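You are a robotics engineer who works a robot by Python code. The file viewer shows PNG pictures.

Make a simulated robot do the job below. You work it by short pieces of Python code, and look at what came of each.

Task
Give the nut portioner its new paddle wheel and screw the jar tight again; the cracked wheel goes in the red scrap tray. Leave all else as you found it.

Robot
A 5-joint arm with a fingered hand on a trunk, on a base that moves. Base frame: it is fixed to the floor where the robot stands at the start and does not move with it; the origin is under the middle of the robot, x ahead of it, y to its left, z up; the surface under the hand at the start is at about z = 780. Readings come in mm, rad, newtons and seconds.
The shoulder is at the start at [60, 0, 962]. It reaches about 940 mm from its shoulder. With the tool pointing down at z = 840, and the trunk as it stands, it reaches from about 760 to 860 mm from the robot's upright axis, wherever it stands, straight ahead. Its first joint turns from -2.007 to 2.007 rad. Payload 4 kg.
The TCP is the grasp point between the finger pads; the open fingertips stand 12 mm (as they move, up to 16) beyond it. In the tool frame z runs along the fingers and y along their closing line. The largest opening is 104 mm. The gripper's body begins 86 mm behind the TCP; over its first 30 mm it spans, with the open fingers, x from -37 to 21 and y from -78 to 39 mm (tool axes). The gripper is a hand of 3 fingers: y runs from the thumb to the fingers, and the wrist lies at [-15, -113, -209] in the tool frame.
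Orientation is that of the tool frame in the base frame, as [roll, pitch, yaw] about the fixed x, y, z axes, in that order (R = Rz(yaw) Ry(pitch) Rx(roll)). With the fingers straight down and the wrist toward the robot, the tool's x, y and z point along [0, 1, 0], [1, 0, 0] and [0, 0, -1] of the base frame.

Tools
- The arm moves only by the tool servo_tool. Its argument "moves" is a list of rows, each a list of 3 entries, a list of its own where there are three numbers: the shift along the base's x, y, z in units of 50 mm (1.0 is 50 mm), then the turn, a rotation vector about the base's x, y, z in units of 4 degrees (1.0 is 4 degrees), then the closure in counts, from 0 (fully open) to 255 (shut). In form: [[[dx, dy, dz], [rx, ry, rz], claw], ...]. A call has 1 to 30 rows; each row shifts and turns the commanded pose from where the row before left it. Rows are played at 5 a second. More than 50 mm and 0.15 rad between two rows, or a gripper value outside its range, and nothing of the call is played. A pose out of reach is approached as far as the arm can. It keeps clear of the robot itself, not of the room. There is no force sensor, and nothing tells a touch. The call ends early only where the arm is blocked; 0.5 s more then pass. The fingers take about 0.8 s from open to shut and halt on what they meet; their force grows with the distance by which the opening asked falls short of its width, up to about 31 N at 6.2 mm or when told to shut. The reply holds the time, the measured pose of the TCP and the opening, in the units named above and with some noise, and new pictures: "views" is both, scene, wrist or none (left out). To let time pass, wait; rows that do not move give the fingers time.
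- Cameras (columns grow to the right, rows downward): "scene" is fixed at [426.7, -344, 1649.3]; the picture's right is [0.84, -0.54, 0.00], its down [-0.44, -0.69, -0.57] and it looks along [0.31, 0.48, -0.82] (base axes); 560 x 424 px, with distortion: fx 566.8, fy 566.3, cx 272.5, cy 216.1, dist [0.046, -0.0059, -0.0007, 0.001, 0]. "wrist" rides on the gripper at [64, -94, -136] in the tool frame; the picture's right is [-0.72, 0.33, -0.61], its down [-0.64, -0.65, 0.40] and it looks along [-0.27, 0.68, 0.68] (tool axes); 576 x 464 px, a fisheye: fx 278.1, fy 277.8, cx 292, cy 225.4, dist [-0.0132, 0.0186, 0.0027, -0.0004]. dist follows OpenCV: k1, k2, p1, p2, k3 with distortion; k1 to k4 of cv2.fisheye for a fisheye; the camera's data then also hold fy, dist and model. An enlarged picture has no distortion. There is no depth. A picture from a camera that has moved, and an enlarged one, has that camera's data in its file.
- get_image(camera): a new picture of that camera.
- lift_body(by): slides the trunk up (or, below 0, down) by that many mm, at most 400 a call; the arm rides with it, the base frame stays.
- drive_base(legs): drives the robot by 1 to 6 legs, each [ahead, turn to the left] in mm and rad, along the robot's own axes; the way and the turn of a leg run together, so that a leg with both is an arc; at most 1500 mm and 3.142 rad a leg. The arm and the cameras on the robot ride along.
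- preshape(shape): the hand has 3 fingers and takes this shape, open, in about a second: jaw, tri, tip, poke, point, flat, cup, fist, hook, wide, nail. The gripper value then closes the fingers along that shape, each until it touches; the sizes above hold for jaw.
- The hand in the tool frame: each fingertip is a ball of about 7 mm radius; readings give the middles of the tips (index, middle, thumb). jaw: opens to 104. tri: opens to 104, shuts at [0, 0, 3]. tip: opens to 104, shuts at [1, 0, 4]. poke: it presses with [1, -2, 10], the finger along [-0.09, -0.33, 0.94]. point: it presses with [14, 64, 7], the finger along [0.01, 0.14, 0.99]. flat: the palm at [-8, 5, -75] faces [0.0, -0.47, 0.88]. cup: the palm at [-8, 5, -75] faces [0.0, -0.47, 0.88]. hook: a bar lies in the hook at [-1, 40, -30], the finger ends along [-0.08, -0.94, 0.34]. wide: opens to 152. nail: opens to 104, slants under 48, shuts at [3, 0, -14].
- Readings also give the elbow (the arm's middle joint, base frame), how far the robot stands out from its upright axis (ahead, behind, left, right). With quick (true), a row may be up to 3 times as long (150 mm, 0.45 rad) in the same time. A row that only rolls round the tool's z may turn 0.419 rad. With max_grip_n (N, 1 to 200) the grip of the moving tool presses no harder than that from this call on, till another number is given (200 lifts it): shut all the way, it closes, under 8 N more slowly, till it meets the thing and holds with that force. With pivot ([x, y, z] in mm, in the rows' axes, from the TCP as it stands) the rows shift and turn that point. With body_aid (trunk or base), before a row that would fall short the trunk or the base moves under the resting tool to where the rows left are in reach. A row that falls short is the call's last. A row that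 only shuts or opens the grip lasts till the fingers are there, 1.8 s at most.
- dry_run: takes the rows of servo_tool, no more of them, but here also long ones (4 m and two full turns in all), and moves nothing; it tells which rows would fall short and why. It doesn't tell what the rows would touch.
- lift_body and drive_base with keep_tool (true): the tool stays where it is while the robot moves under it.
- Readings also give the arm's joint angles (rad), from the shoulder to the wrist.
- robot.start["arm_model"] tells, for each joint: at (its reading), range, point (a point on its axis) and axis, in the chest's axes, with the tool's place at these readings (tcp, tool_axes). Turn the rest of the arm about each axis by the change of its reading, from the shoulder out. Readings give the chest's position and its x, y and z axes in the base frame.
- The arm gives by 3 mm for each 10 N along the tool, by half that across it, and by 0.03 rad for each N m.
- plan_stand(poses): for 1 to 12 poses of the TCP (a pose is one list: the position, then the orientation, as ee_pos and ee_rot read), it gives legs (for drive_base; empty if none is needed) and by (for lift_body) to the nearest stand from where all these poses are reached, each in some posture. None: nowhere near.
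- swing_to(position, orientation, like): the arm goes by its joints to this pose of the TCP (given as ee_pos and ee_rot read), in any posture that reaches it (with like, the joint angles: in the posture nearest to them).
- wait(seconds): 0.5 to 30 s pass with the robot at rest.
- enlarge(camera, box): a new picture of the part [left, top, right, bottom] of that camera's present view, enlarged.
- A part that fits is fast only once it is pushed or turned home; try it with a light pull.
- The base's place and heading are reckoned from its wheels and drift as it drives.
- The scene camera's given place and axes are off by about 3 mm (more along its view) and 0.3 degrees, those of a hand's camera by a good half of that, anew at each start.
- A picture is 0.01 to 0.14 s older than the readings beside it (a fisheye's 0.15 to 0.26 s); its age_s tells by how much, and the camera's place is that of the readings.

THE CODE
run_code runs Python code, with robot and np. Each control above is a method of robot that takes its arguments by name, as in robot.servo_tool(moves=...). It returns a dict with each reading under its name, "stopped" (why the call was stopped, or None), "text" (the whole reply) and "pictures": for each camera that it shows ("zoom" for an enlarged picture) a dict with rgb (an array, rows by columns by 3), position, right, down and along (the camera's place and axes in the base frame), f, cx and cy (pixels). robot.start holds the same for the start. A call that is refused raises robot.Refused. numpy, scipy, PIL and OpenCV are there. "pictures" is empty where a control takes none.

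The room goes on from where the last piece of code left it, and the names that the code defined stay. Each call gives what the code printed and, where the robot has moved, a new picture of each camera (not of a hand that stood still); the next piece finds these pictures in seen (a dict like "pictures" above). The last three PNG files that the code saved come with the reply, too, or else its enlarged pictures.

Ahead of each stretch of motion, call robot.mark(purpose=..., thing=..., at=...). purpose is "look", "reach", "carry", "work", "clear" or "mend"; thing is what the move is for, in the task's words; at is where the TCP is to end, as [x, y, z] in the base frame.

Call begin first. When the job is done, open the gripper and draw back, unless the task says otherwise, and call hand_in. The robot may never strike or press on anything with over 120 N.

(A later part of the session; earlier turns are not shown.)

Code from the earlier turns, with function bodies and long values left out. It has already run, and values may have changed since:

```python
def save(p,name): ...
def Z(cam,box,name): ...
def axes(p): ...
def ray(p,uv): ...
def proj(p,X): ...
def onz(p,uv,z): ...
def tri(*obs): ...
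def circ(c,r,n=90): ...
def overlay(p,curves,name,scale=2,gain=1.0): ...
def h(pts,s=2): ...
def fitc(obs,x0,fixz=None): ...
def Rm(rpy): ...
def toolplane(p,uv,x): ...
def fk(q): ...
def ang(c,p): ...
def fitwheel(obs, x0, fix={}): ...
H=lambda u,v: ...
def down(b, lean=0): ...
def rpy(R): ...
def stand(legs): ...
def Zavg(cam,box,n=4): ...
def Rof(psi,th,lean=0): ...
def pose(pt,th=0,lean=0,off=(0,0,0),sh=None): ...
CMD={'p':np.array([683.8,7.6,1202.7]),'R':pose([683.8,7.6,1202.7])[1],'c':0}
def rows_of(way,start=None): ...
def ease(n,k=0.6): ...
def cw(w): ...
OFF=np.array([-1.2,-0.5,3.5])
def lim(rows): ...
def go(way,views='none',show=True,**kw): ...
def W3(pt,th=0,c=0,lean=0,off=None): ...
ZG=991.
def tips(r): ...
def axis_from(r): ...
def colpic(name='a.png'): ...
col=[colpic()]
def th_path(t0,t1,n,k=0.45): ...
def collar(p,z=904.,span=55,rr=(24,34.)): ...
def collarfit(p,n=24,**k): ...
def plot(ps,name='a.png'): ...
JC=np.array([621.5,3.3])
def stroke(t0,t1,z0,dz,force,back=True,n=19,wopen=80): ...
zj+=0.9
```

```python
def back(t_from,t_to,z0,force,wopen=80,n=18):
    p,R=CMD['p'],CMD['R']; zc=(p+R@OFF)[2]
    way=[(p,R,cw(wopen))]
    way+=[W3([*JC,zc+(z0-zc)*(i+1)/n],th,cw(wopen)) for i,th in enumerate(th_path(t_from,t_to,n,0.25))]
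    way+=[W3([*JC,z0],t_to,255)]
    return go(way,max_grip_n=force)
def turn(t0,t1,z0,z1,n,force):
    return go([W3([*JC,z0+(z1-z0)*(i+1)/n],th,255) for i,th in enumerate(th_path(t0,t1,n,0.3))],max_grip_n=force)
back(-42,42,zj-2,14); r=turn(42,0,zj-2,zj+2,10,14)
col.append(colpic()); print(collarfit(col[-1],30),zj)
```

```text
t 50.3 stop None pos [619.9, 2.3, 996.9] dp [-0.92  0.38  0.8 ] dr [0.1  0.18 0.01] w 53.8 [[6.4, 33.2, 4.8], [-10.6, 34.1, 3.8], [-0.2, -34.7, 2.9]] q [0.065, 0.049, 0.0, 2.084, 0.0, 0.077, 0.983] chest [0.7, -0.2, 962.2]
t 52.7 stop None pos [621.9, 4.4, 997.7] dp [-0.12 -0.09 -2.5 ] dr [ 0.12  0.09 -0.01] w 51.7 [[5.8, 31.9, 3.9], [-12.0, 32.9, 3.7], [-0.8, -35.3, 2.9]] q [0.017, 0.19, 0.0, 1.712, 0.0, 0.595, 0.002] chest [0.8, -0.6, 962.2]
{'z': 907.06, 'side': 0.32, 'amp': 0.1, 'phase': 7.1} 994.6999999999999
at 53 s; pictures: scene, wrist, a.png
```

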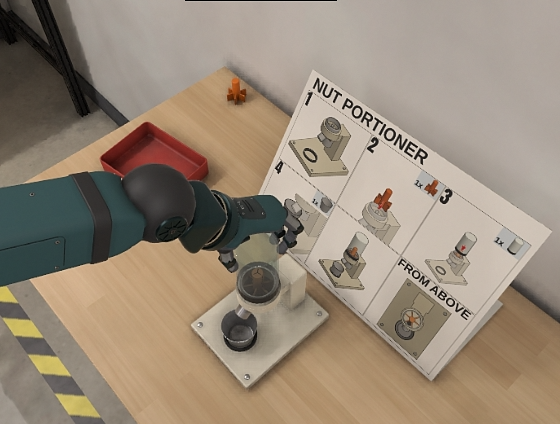

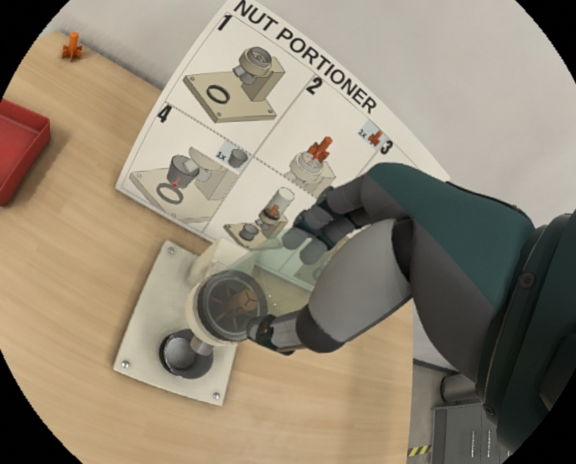

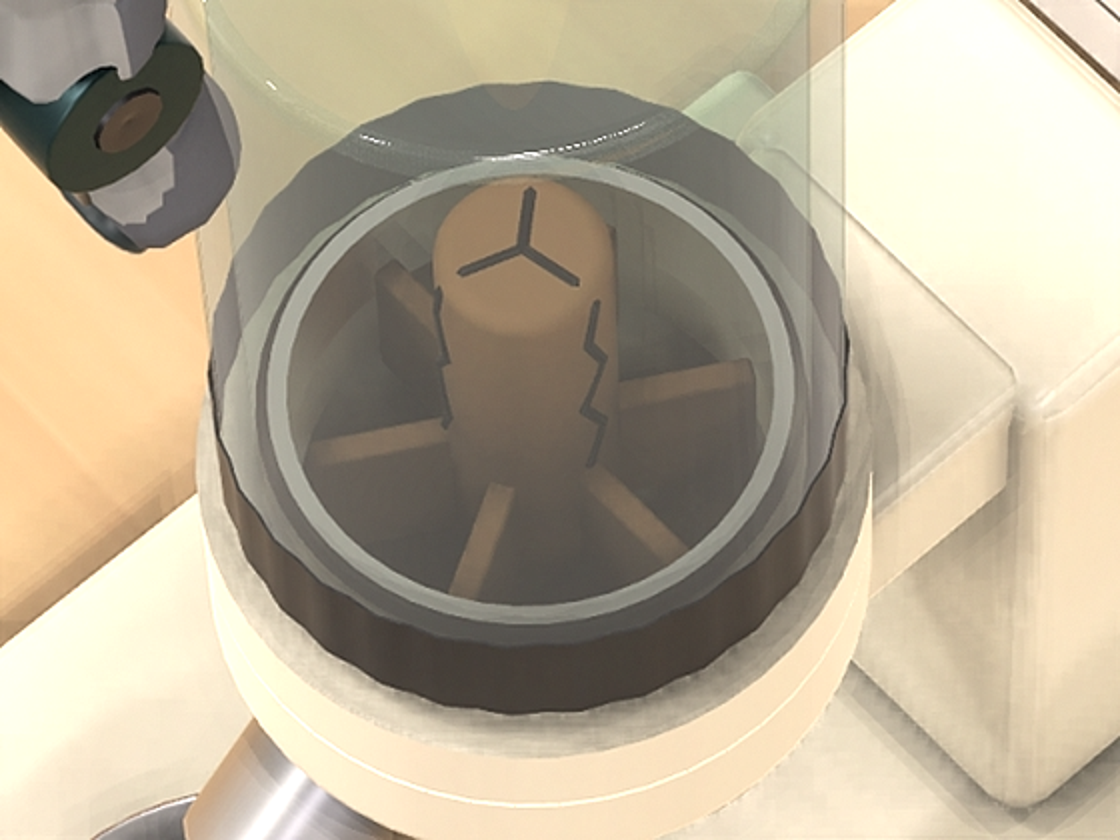

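```python
r=turn(0,-42,zj+2,zj+3,10,14); zj+=0.9
col.append(colpic()); print(collarfit(col[-1],30),zj)
```

```text
t 55.0 stop None pos [617.3, 6.3, 999.2] dp [-2.3   0.34 -0.3 ] dr [ 0.37  0.03 -0.19] w 51.7 [[5.8, 31.9, 3.9], [-11.5, 33.1, 3.9], [0.7, -36.3, 3.0]] q [-0.049, 0.058, 0.0, 2.004, 0.0, 0.145, -0.976] chest [0.4, -0.1, 962.3]
{'z': 907.48, 'side': 0.32, 'amp': 0.09, 'phase': 2.6} 995.5999999999999
at 55 s; pictures: scene, wrist, a.png
```

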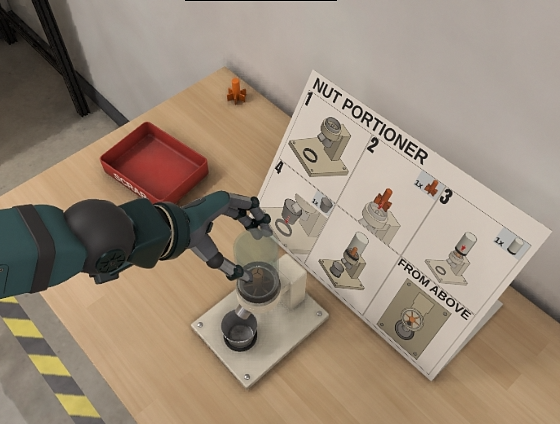

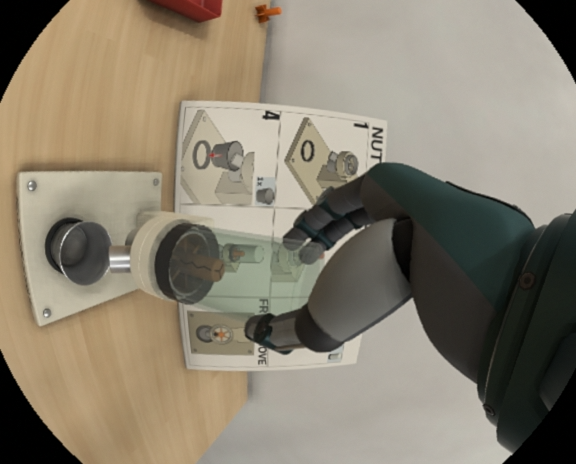

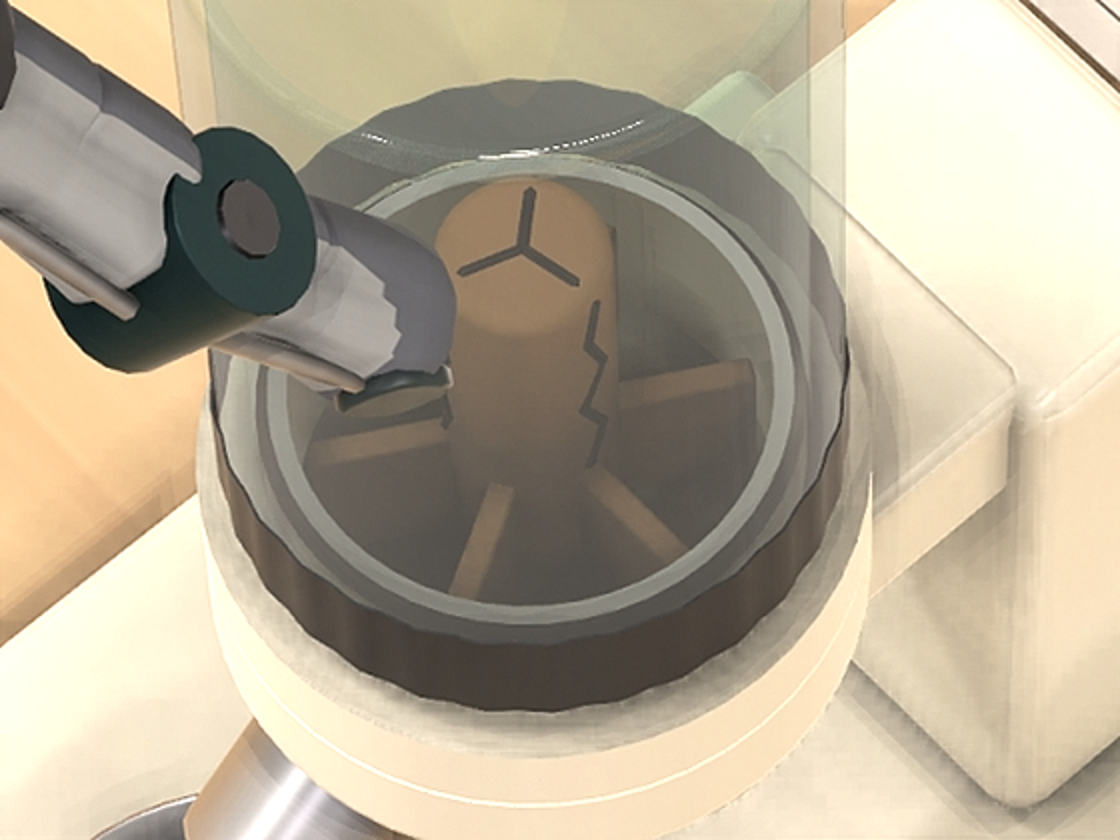

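```python
back(-42,42,zj-2,14); r=turn(42,0,zj-2,zj+2,10,14)
col.append(colpic()); print(collarfit(col[-1],30),zj)
```

```text
t 61.7 stop None pos [618.4, 2.0, 997.8] dp [-2.42  0.08  0.8 ] dr [0.04 0.36 0.03] w 53.7 [[5.6, 34.0, 4.1], [-10.8, 34.9, 3.4], [0.0, -34.5, 3.4]] q [0.063, 0.047, 0.0, 2.082, 0.0, 0.082, 0.981] chest [0.7, -0.3, 962.2]
t 64.0 stop None pos [621.4, 4.6, 1000.7] dp [-0.62  0.11 -0.4 ] dr [ 0.11 -0.21 -0.24] w 51.5 [[4.9, 33.1, 3.7], [-12.5, 33.2, 3.0], [-0.6, -34.9, 3.6]] q [0.019, 0.187, 0.0, 1.716, 0.0, 0.592, 0.003] chest [0.5, -0.4, 962.2]
{'z': 907.93, 'side': 0.37, 'amp': 0.08, 'phase': 8.5} 995.5999999999999
at 64 s; pictures: scene, wrist, a.png
```

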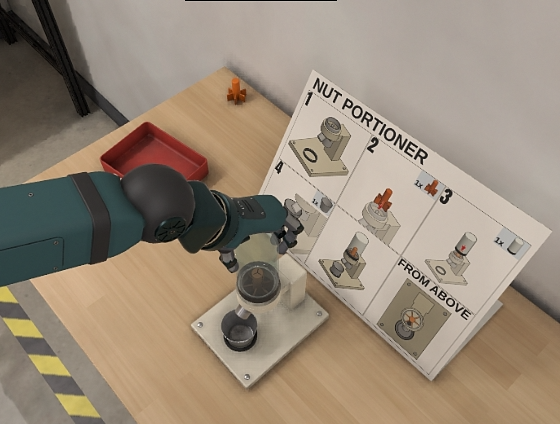

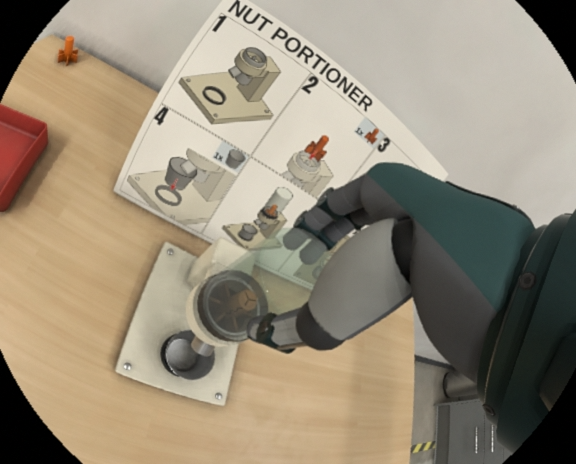

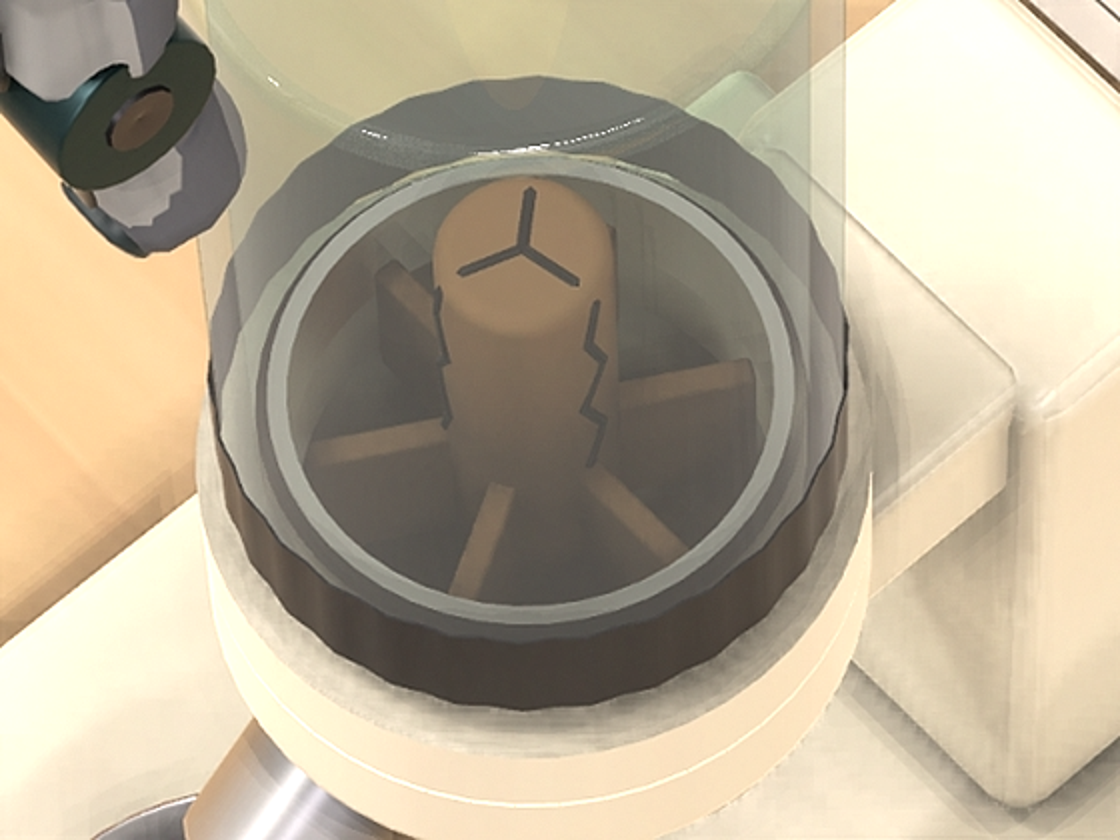

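```python
r=turn(0,-42,zj+2,zj+5,10,14); zj+=0.9
col.append(colpic()); print(collarfit(col[-1],30),zj)
```

```text
t 66.5 stop None pos [619.2, 6.2, 1001.2] dp [-0.4   0.24 -1.2 ] dr [0.34 0.23 0.  ] w 52.0 [[5.7, 31.3, 3.6], [-10.2, 32.5, 5.3], [0.7, -36.6, 5.3]] q [-0.049, 0.059, 0.0, 1.995, 0.0, 0.155, -0.977] chest [0.5, -0.5, 962.2]
{'z': 908.4, 'side': 0.28, 'amp': 0.06, 'phase': 3.5} 996.4999999999999
at 66 s; pictures: scene, wrist, a.png
```

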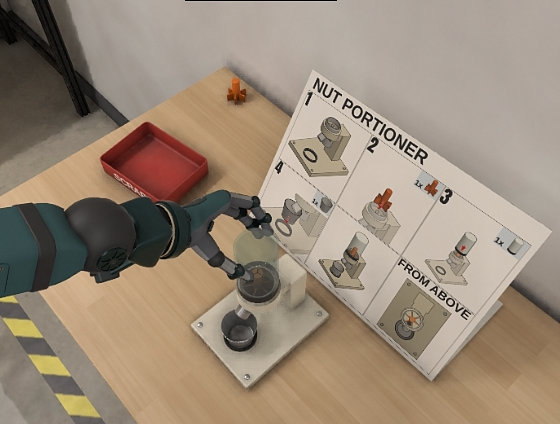

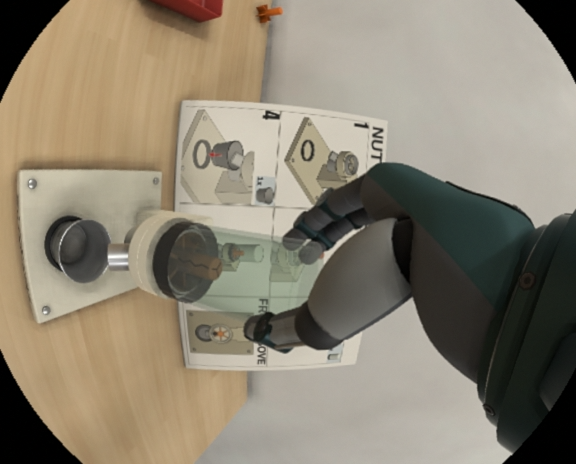

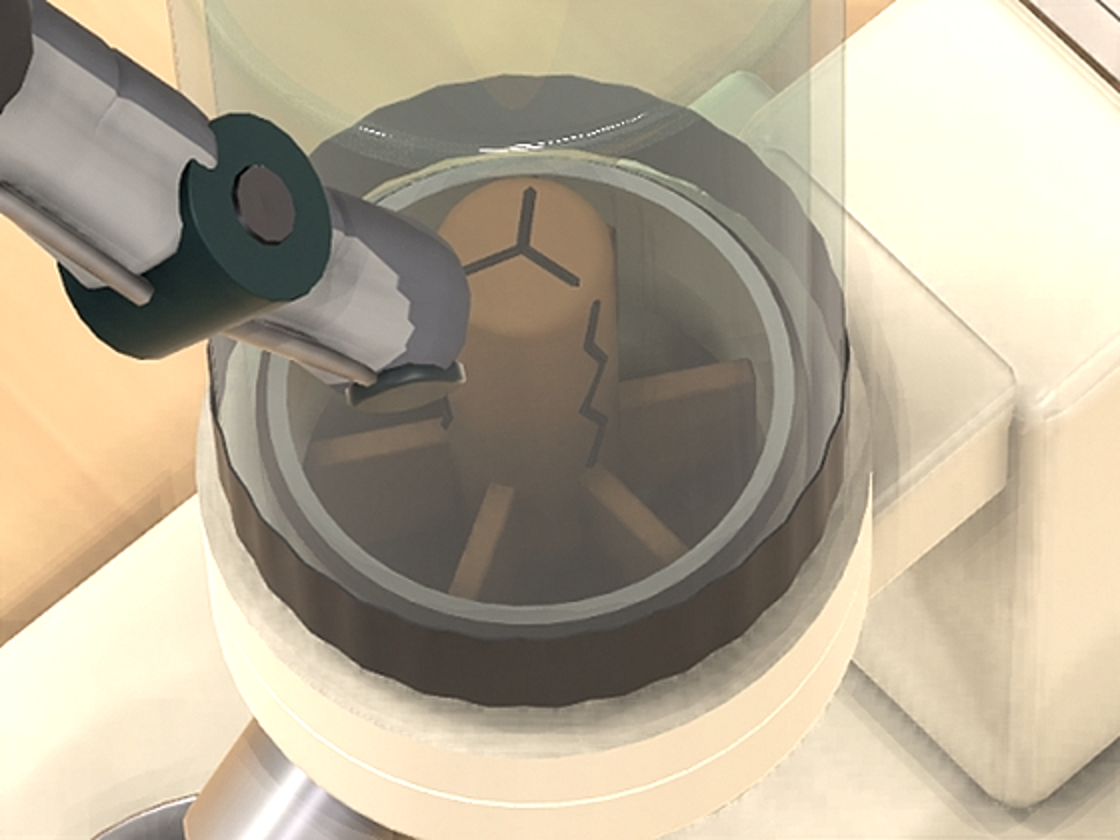

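```python
back(-42,42,zj-3,14); r=turn(42,0,zj-3,zj+2,10,14)
col.append(colpic()); print(collarfit(col[-1],30),zj)
```

```text
t 73.2 stop None pos [619.6, 2.5, 997.3] dp [-1.22  0.58  0.4 ] dr [ 0.11  0.11 -0.03] w 52.9 [[5.7, 33.8, 4.9], [-10.8, 35.4, 4.0], [-0.7, -34.9, 2.7]] q [0.065, 0.045, 0.0, 2.084, 0.0, 0.079, 0.983] chest [0.7, -0.2, 962.2]
t 75.5 stop None pos [621.6, 3.1, 999.7] dp [-0.42 -1.39 -2.3 ] dr [ 0.11 -0.15 -0.12] w 51.5 [[5.7, 33.1, 3.7], [-10.0, 32.9, 3.6], [-0.1, -35.5, 3.0]] q [0.019, 0.187, 0.0, 1.714, 0.0, 0.592, 0.003] chest [0.4, -0.5, 962.2]
{'z': 908.88, 'side': 0.29, 'amp': 0.03, 'phase': 11.7} 996.4999999999999
at 76 s; pictures: scene, wrist, a.png
```

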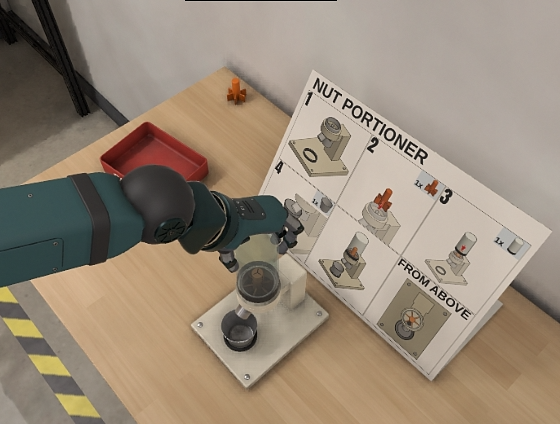

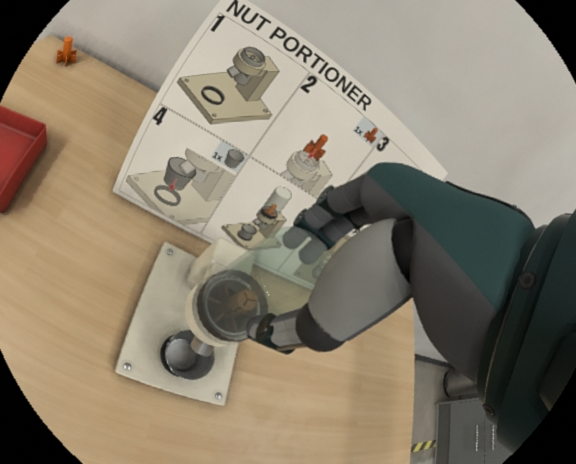

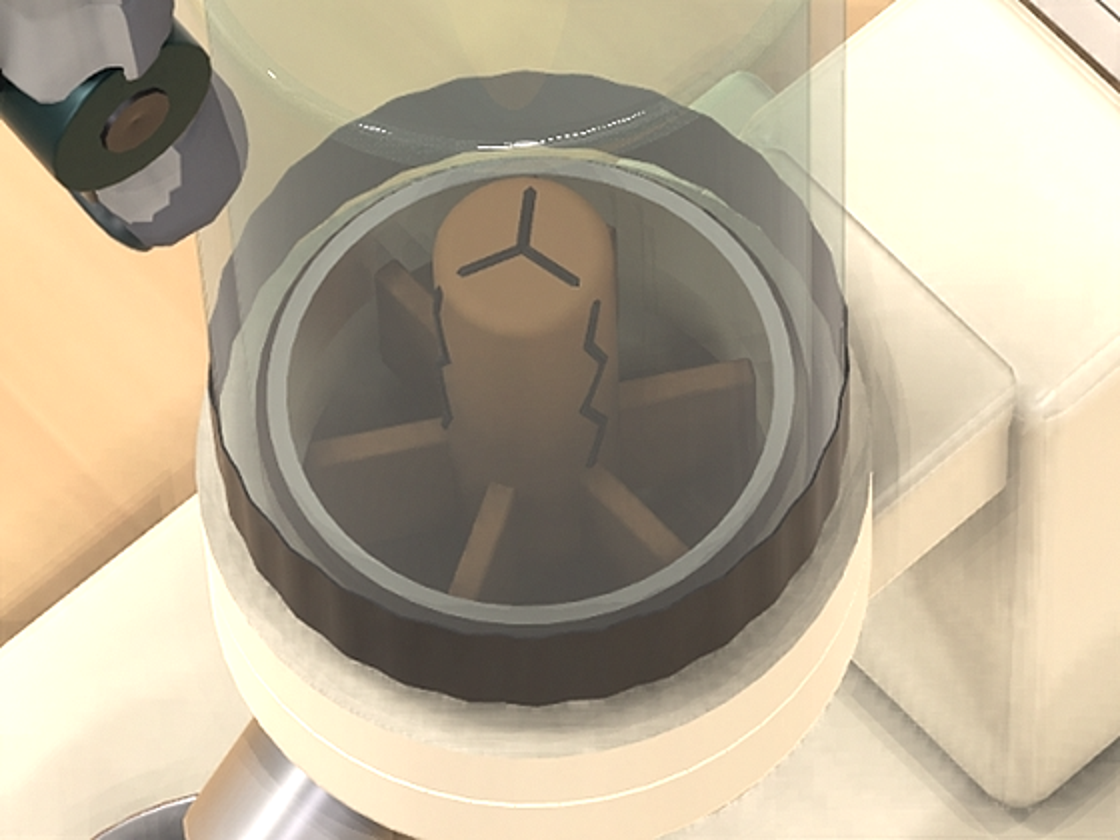

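```python
r=turn(0,-42,zj+2,zj+5,10,14); zj+=0.9
col.append(colpic()); print(collarfit(col[-1],30,z=909.),zj)
```

```text
t 78.0 stop None pos [619.8, 7.0, 1002.1] dp [ 0.2   1.04 -1.2 ] dr [ 0.14  0.11 -0.04] w 52.3 [[5.7, 33.1, 3.7], [-10.0, 32.9, 3.6], [1.8, -35.7, 3.0]] q [-0.049, 0.058, 0.0, 1.993, 0.0, 0.157, -0.977] chest [0.8, -0.5, 962.2]
{'z': 904.69, 'side': 0.3, 'amp': 0.14, 'phase': 6.5} 997.3999999999999
at 78 s; pictures: scene, wrist, a.png
```

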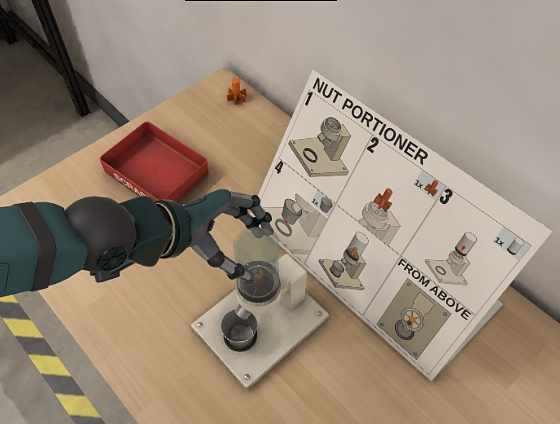

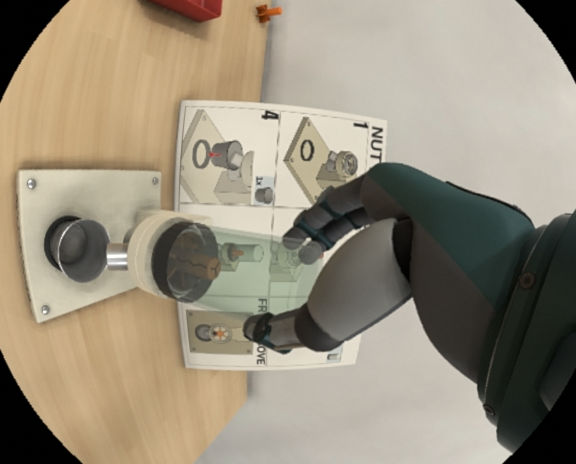

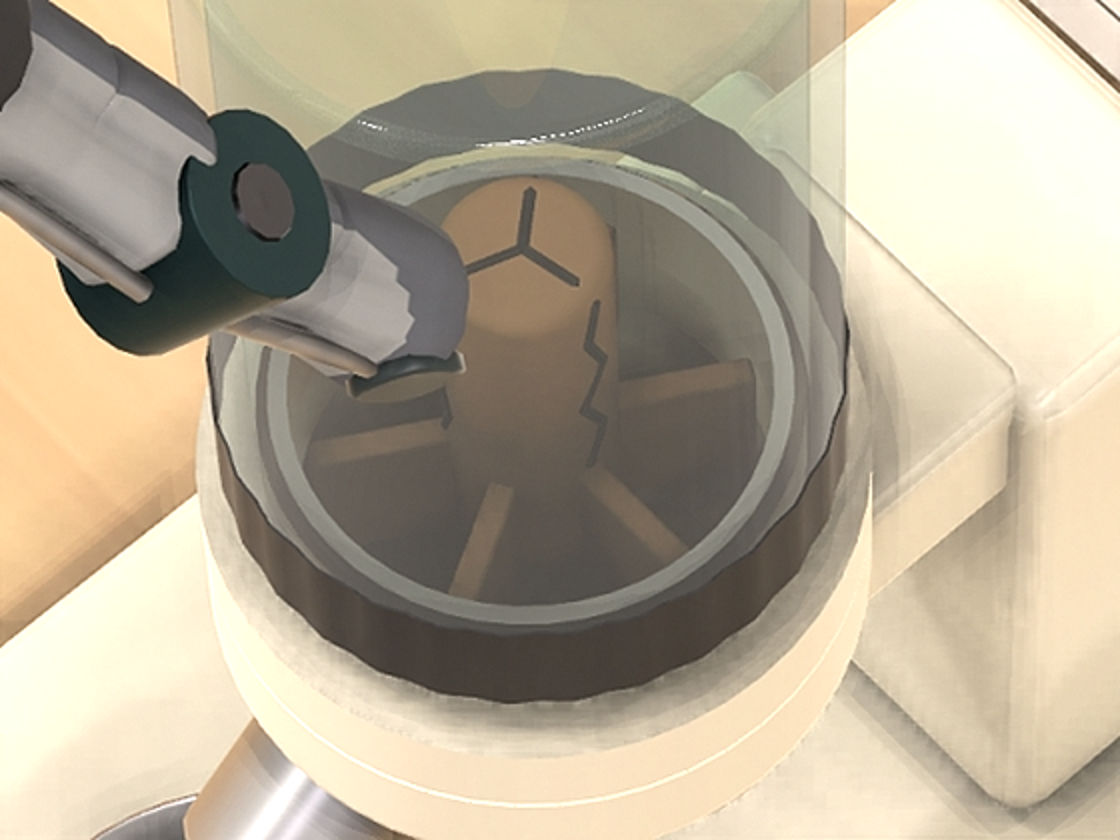

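```python
def cf(p,z):
    d=collarfit(p,30,z=z); d['z']=round(d['z']+z-904,2); return d
back(-42,42,zj-3,14); r=turn(42,0,zj-3,zj+2,10,14)
col.append(colpic()); print(cf(col[-1],910.),zj)
```

```text
t 84.6 stop None pos [619.4, 1.7, 998.9] dp [-1.42 -0.22  1.1 ] dr [-0.09 -0.01  0.11] w 54.1 [[6.2, 34.0, 3.5], [-11.1, 34.9, 4.2], [0.2, -35.4, 2.8]] q [0.065, 0.045, 0.0, 2.086, 0.0, 0.075, 0.979] chest [0.7, -0.2, 962.2]
t 87.0 stop None pos [621.2, 4.0, 1000.7] dp [-0.82 -0.49 -2.2 ] dr [ 0.11 -0.09 -0.24] w 52.1 [[5.4, 32.5, 2.9], [-10.9, 33.5, 4.0], [0.2, -35.4, 2.8]] q [0.019, 0.185, 0.0, 1.716, 0.0, 0.593, 0.003] chest [0.7, -0.3, 962.2]
{'z': 910.19, 'side': 0.3, 'amp': 0.14, 'phase': 1.4} 997.3999999999999
at 87 s; pictures: scene, wrist, a.png
```

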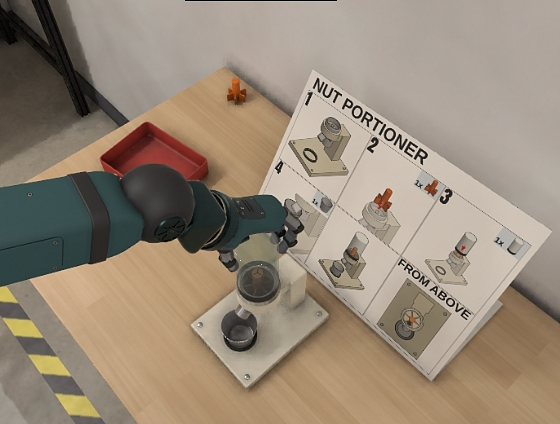

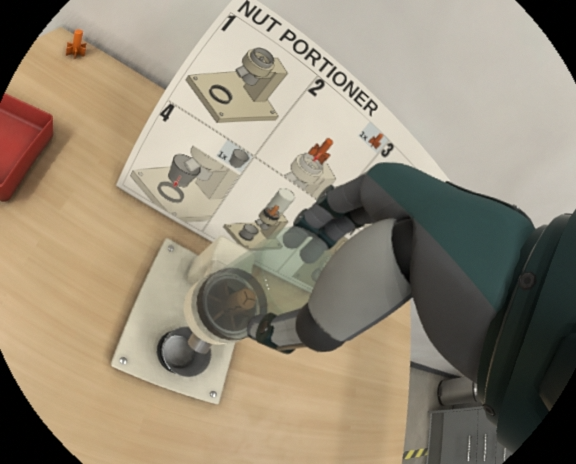

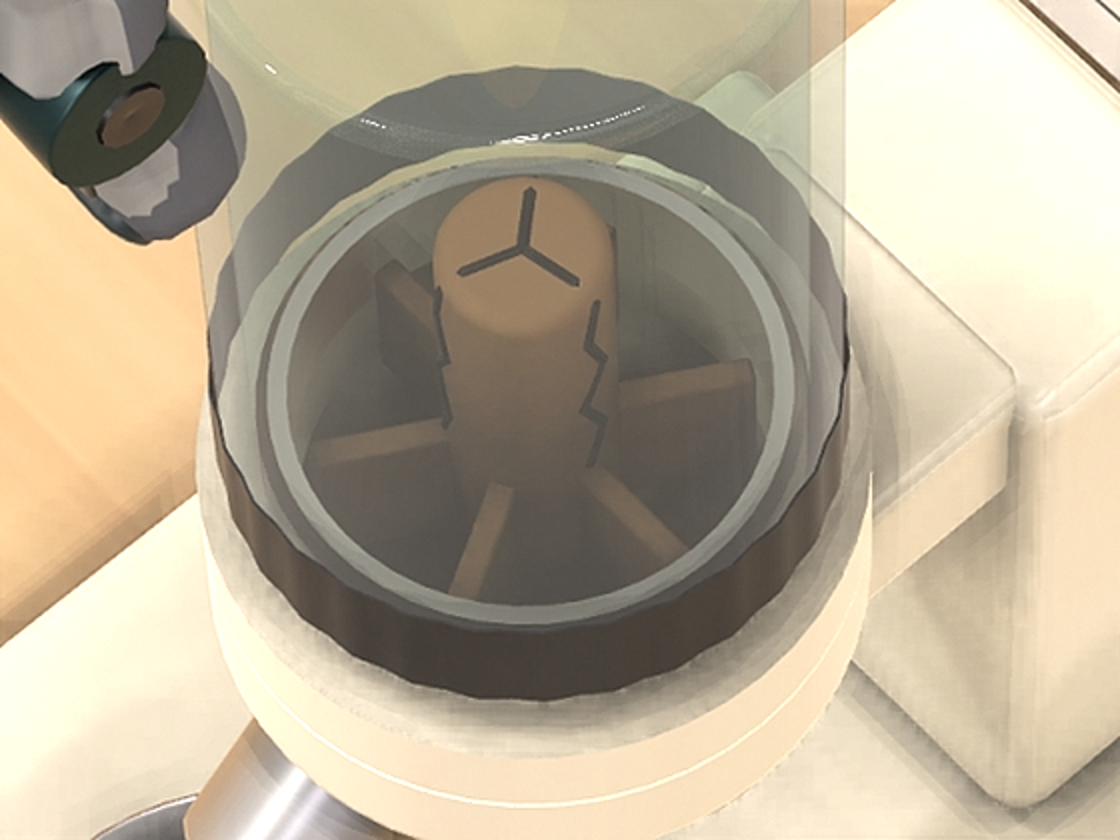

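```python
r=turn(0,-42,zj+2,zj+5,10,14); zj+=1
col.append(colpic()); print(cf(col[-1],910.),zj)
```

```text
t 89.5 stop None pos [618.5, 6.9, 1002.8] dp [-1.1   0.94 -1.4 ] dr [ 0.04  0.13 -0.01] w 51.9 [[6.9, 32.1, 4.2], [-10.4, 33.3, 4.2], [2.3, -35.8, 2.8]] q [-0.049, 0.056, 0.0, 1.993, 0.0, 0.161, -0.981] chest [0.7, -0.4, 962.2]
{'z': 910.62, 'side': 0.3, 'amp': 0.15, 'phase': 5.9} 998.3999999999999
at 89 s; pictures: scene, wrist, a.png
```

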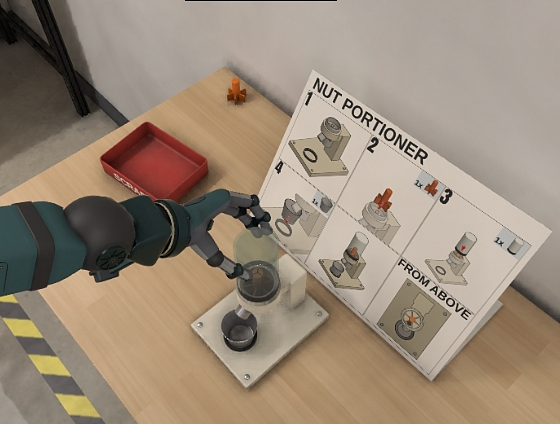

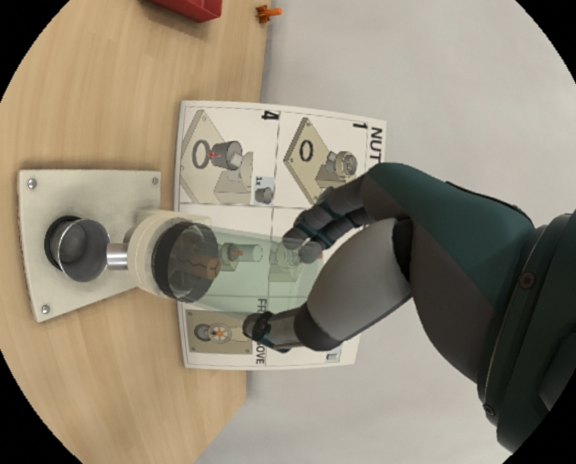

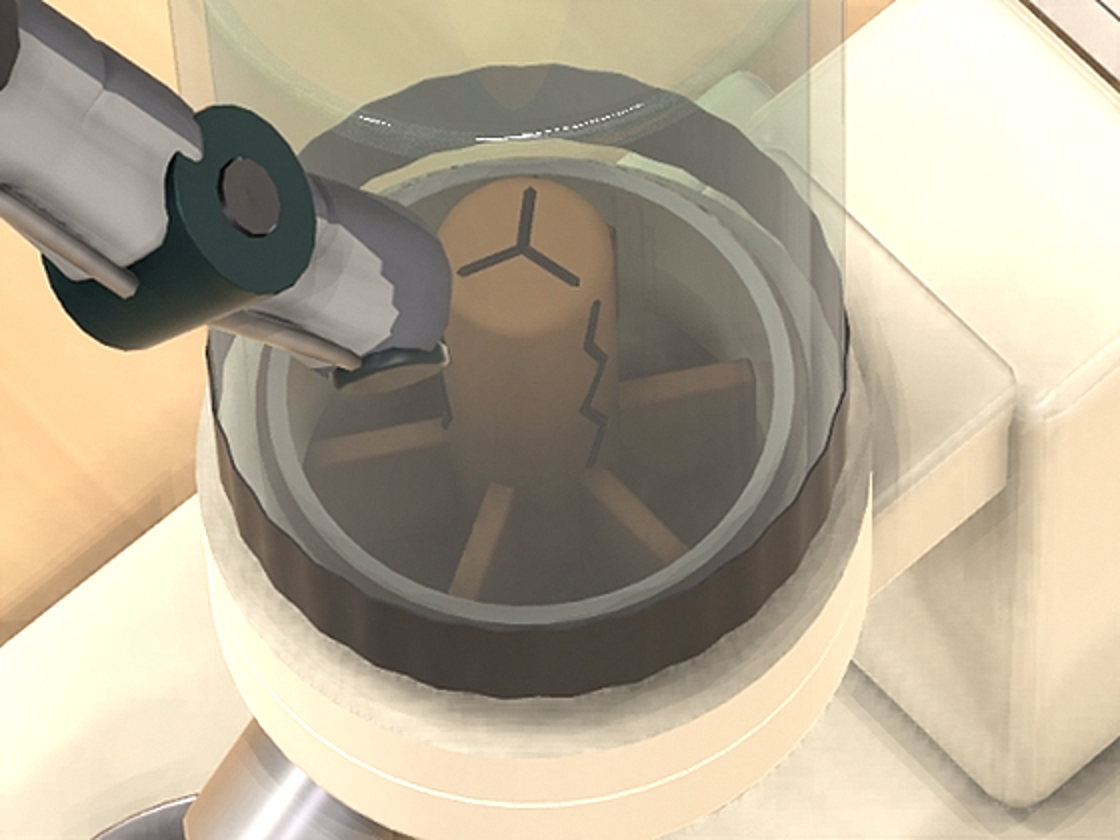

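```python
back(-42,28,zj-3,14,n=16); r=turn(28,0,zj-3,zj-0.5,8,14)
col.append(colpic()); print(cf(col[-1],911.),zj)
```

```text
t 95.9 stop None pos [621.7, 2.6, 996.6] dp [ 0.13  0.07 -2.45] dr [-0.1   0.23  0.09] w 52.4 [[6.9, 32.1, 4.2], [-11.8, 32.3, 4.6], [-0.2, -35.7, 2.3]] q [0.058, 0.098, 0.0, 1.922, 0.0, 0.337, 0.721] chest [0.9, -0.2, 962.2]
t 98.0 stop None pos [621.7, 6.7, 1002.5] dp [-0.32  2.21  1.1 ] dr [ 0.06 -0.04 -0.18] w 51.3 [[6.9, 32.1, 4.2], [-9.9, 31.7, 3.2], [-0.2, -35.7, 2.3]] q [0.017, 0.187, 0.0, 1.709, 0.0, 0.6, 0.005] chest [0.8, -0.0, 962.3]
{'z': 911.69, 'side': 0.07, 'amp': 0.06, 'phase': 0.3} 998.3999999999999
at 98 s; pictures: scene, wrist, a.png
```

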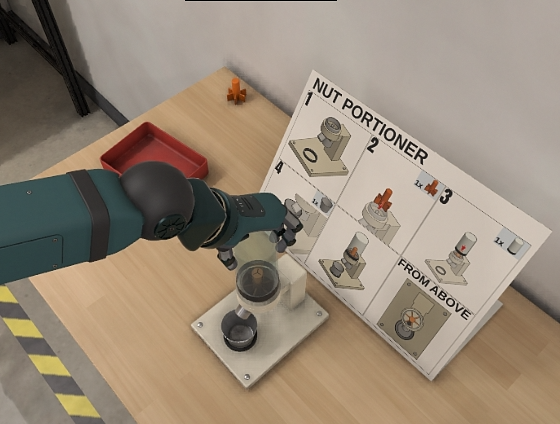

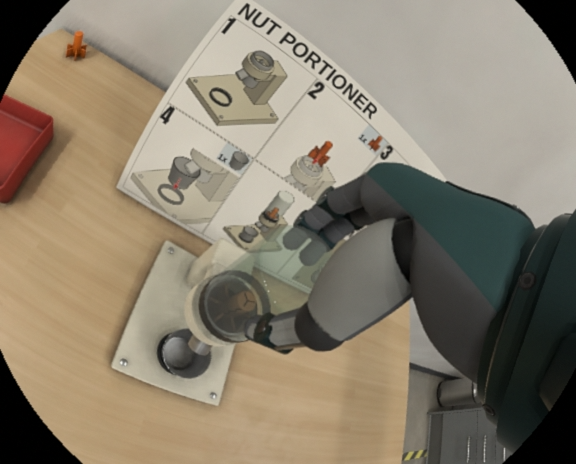

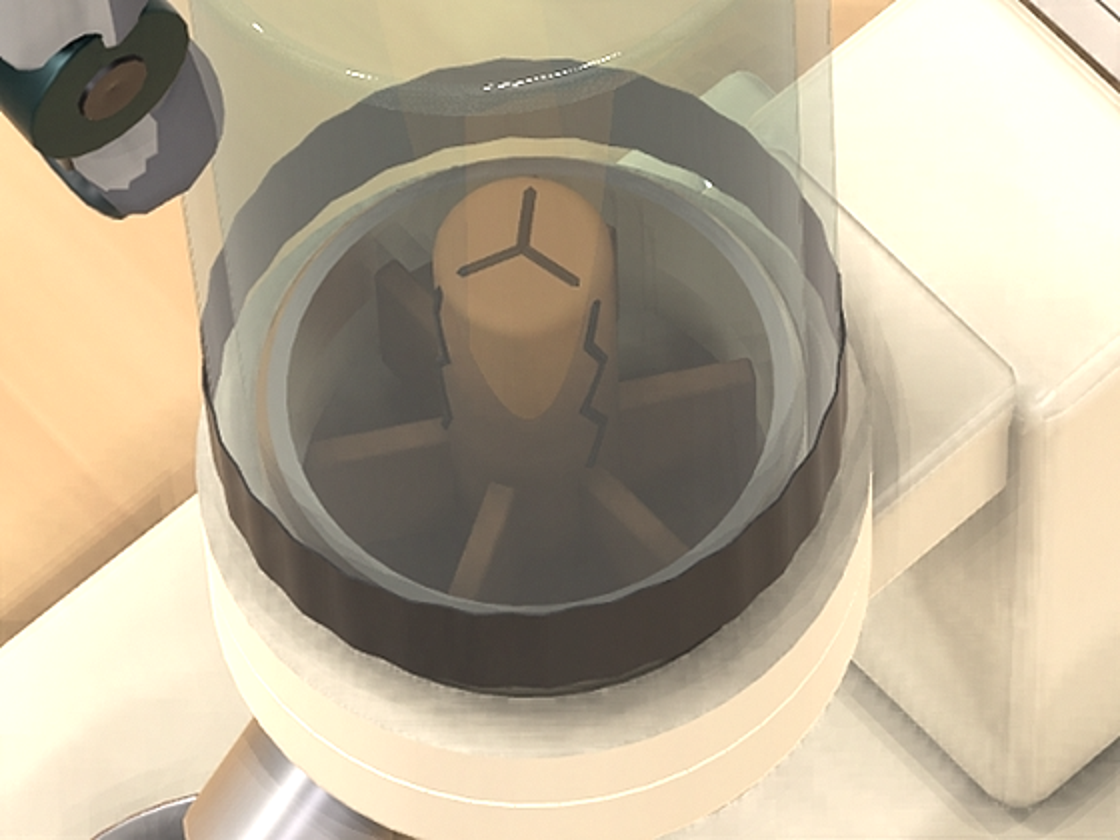

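```python
def curve(pts,rad=30):
    pts=[np.array(p,float) for p in pts]; out=[pts[0]]
    rad=rad if hasattr(rad,'__len__') else [rad]*(len(pts)-2)
    for i in range(1,len(pts)-1):
        a,b,c_=pts[i-1],pts[i],pts[i+1]; la,lb=np.linalg.norm(b-a),np.linalg.norm(c_-b)
        ra=min(rad[i-1],la*(0.5 if i>1 else 0.9)); rb=min(rad[i-1],lb*(0.5 if i<len(pts)-2 else 0.9))
        p0=b+(a-b)/la*ra;p2=b+(c_-b)/lb*rb
        for t in np.linspace(0,1,15): out.append((1-t)**2*p0+2*t*(1-t)*b+t*t*p2)
    out.append(pts[-1]); out=np.array(out); s=np.r_[0,np.cumsum(np.linalg.norm(np.diff(out,axis=0),axis=1))]
    return (lambda u: np.array([np.interp(u*s[-1],s,out[:,k]) for k in range(3)])),s[-1]
def cur(off=None): return CMD['p']+CMD['R']@(OFF if off is None else off)
JP_=np.array([450.,170.])
f,L=curve([cur(),[*JC,1075],[*JP_,1040],[*JP_,890]],[25,90])
way=[W3(f(u),0,255) for u in ease(22,0.85)]
print(L,lim(rows_of(way)),robot.dry_run(moves=rows_of(way))['text'])
robot.mark(purpose='carry',thing='jar',at=[450,171,863])
r=go(way,max_grip_n=18)
```

```text
429.3021997555691 (np.float64(28.946282386927646), np.float64(0.051286079961275925)) every row is in reach
fingertips at the last pose, as now bent (base frame): [[477.0, 189.0, 889.0], [483.0, 173.0, 889.0], [416.0, 158.0, 890.0]]
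t 102.6 stop None pos [449.7, 171.3, 892.1] dp [-0.32  0.   -1.4 ] dr [-0.    0.16  0.03] w 50.4 [[4.9, 30.5, 4.4], [-11.1, 31.3, 4.8], [1.4, -36.8, 3.1]] q [-0.379, -0.058, 0.0, 2.335, 0.0, 0.222, 0.002] chest [0.7, -0.1, 962.2]
at 103 s; pictures: scene, wrist
```

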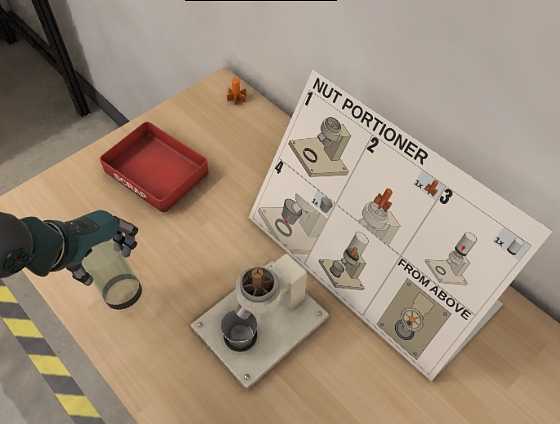

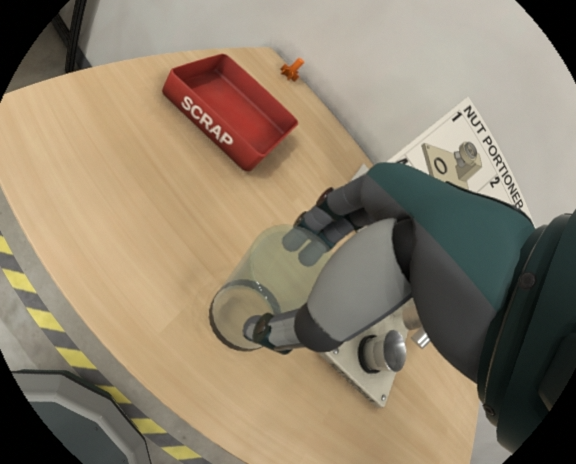

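```python
W2=seen['wrist'];S2=seen['scene']
wBase=Z('wrist',[0,300,200,464],'a.png')
sj=Zavg('scene',[70,225,160,320],2); wj=Zavg('wrist',[195,215,345,365],2)
overlay(sj,[circ([450,170,801],30.8),circ([450,170,905],30.5)],'b.png');overlay(wj,[circ([450,170,801],30.8),circ([450,170,905],30.5)],'c.png')
wN2=Zavg('wrist',[272,50,312,90],2); wP2=Zavg('wrist',[320,290,440,410],2); wT2=Zavg('wrist',[155,45,305,180],2)
overlay(wBase,[],'a.png',gain=1.5)
```

```text
at 103 s; pictures: b.png, c.png, a.png
```

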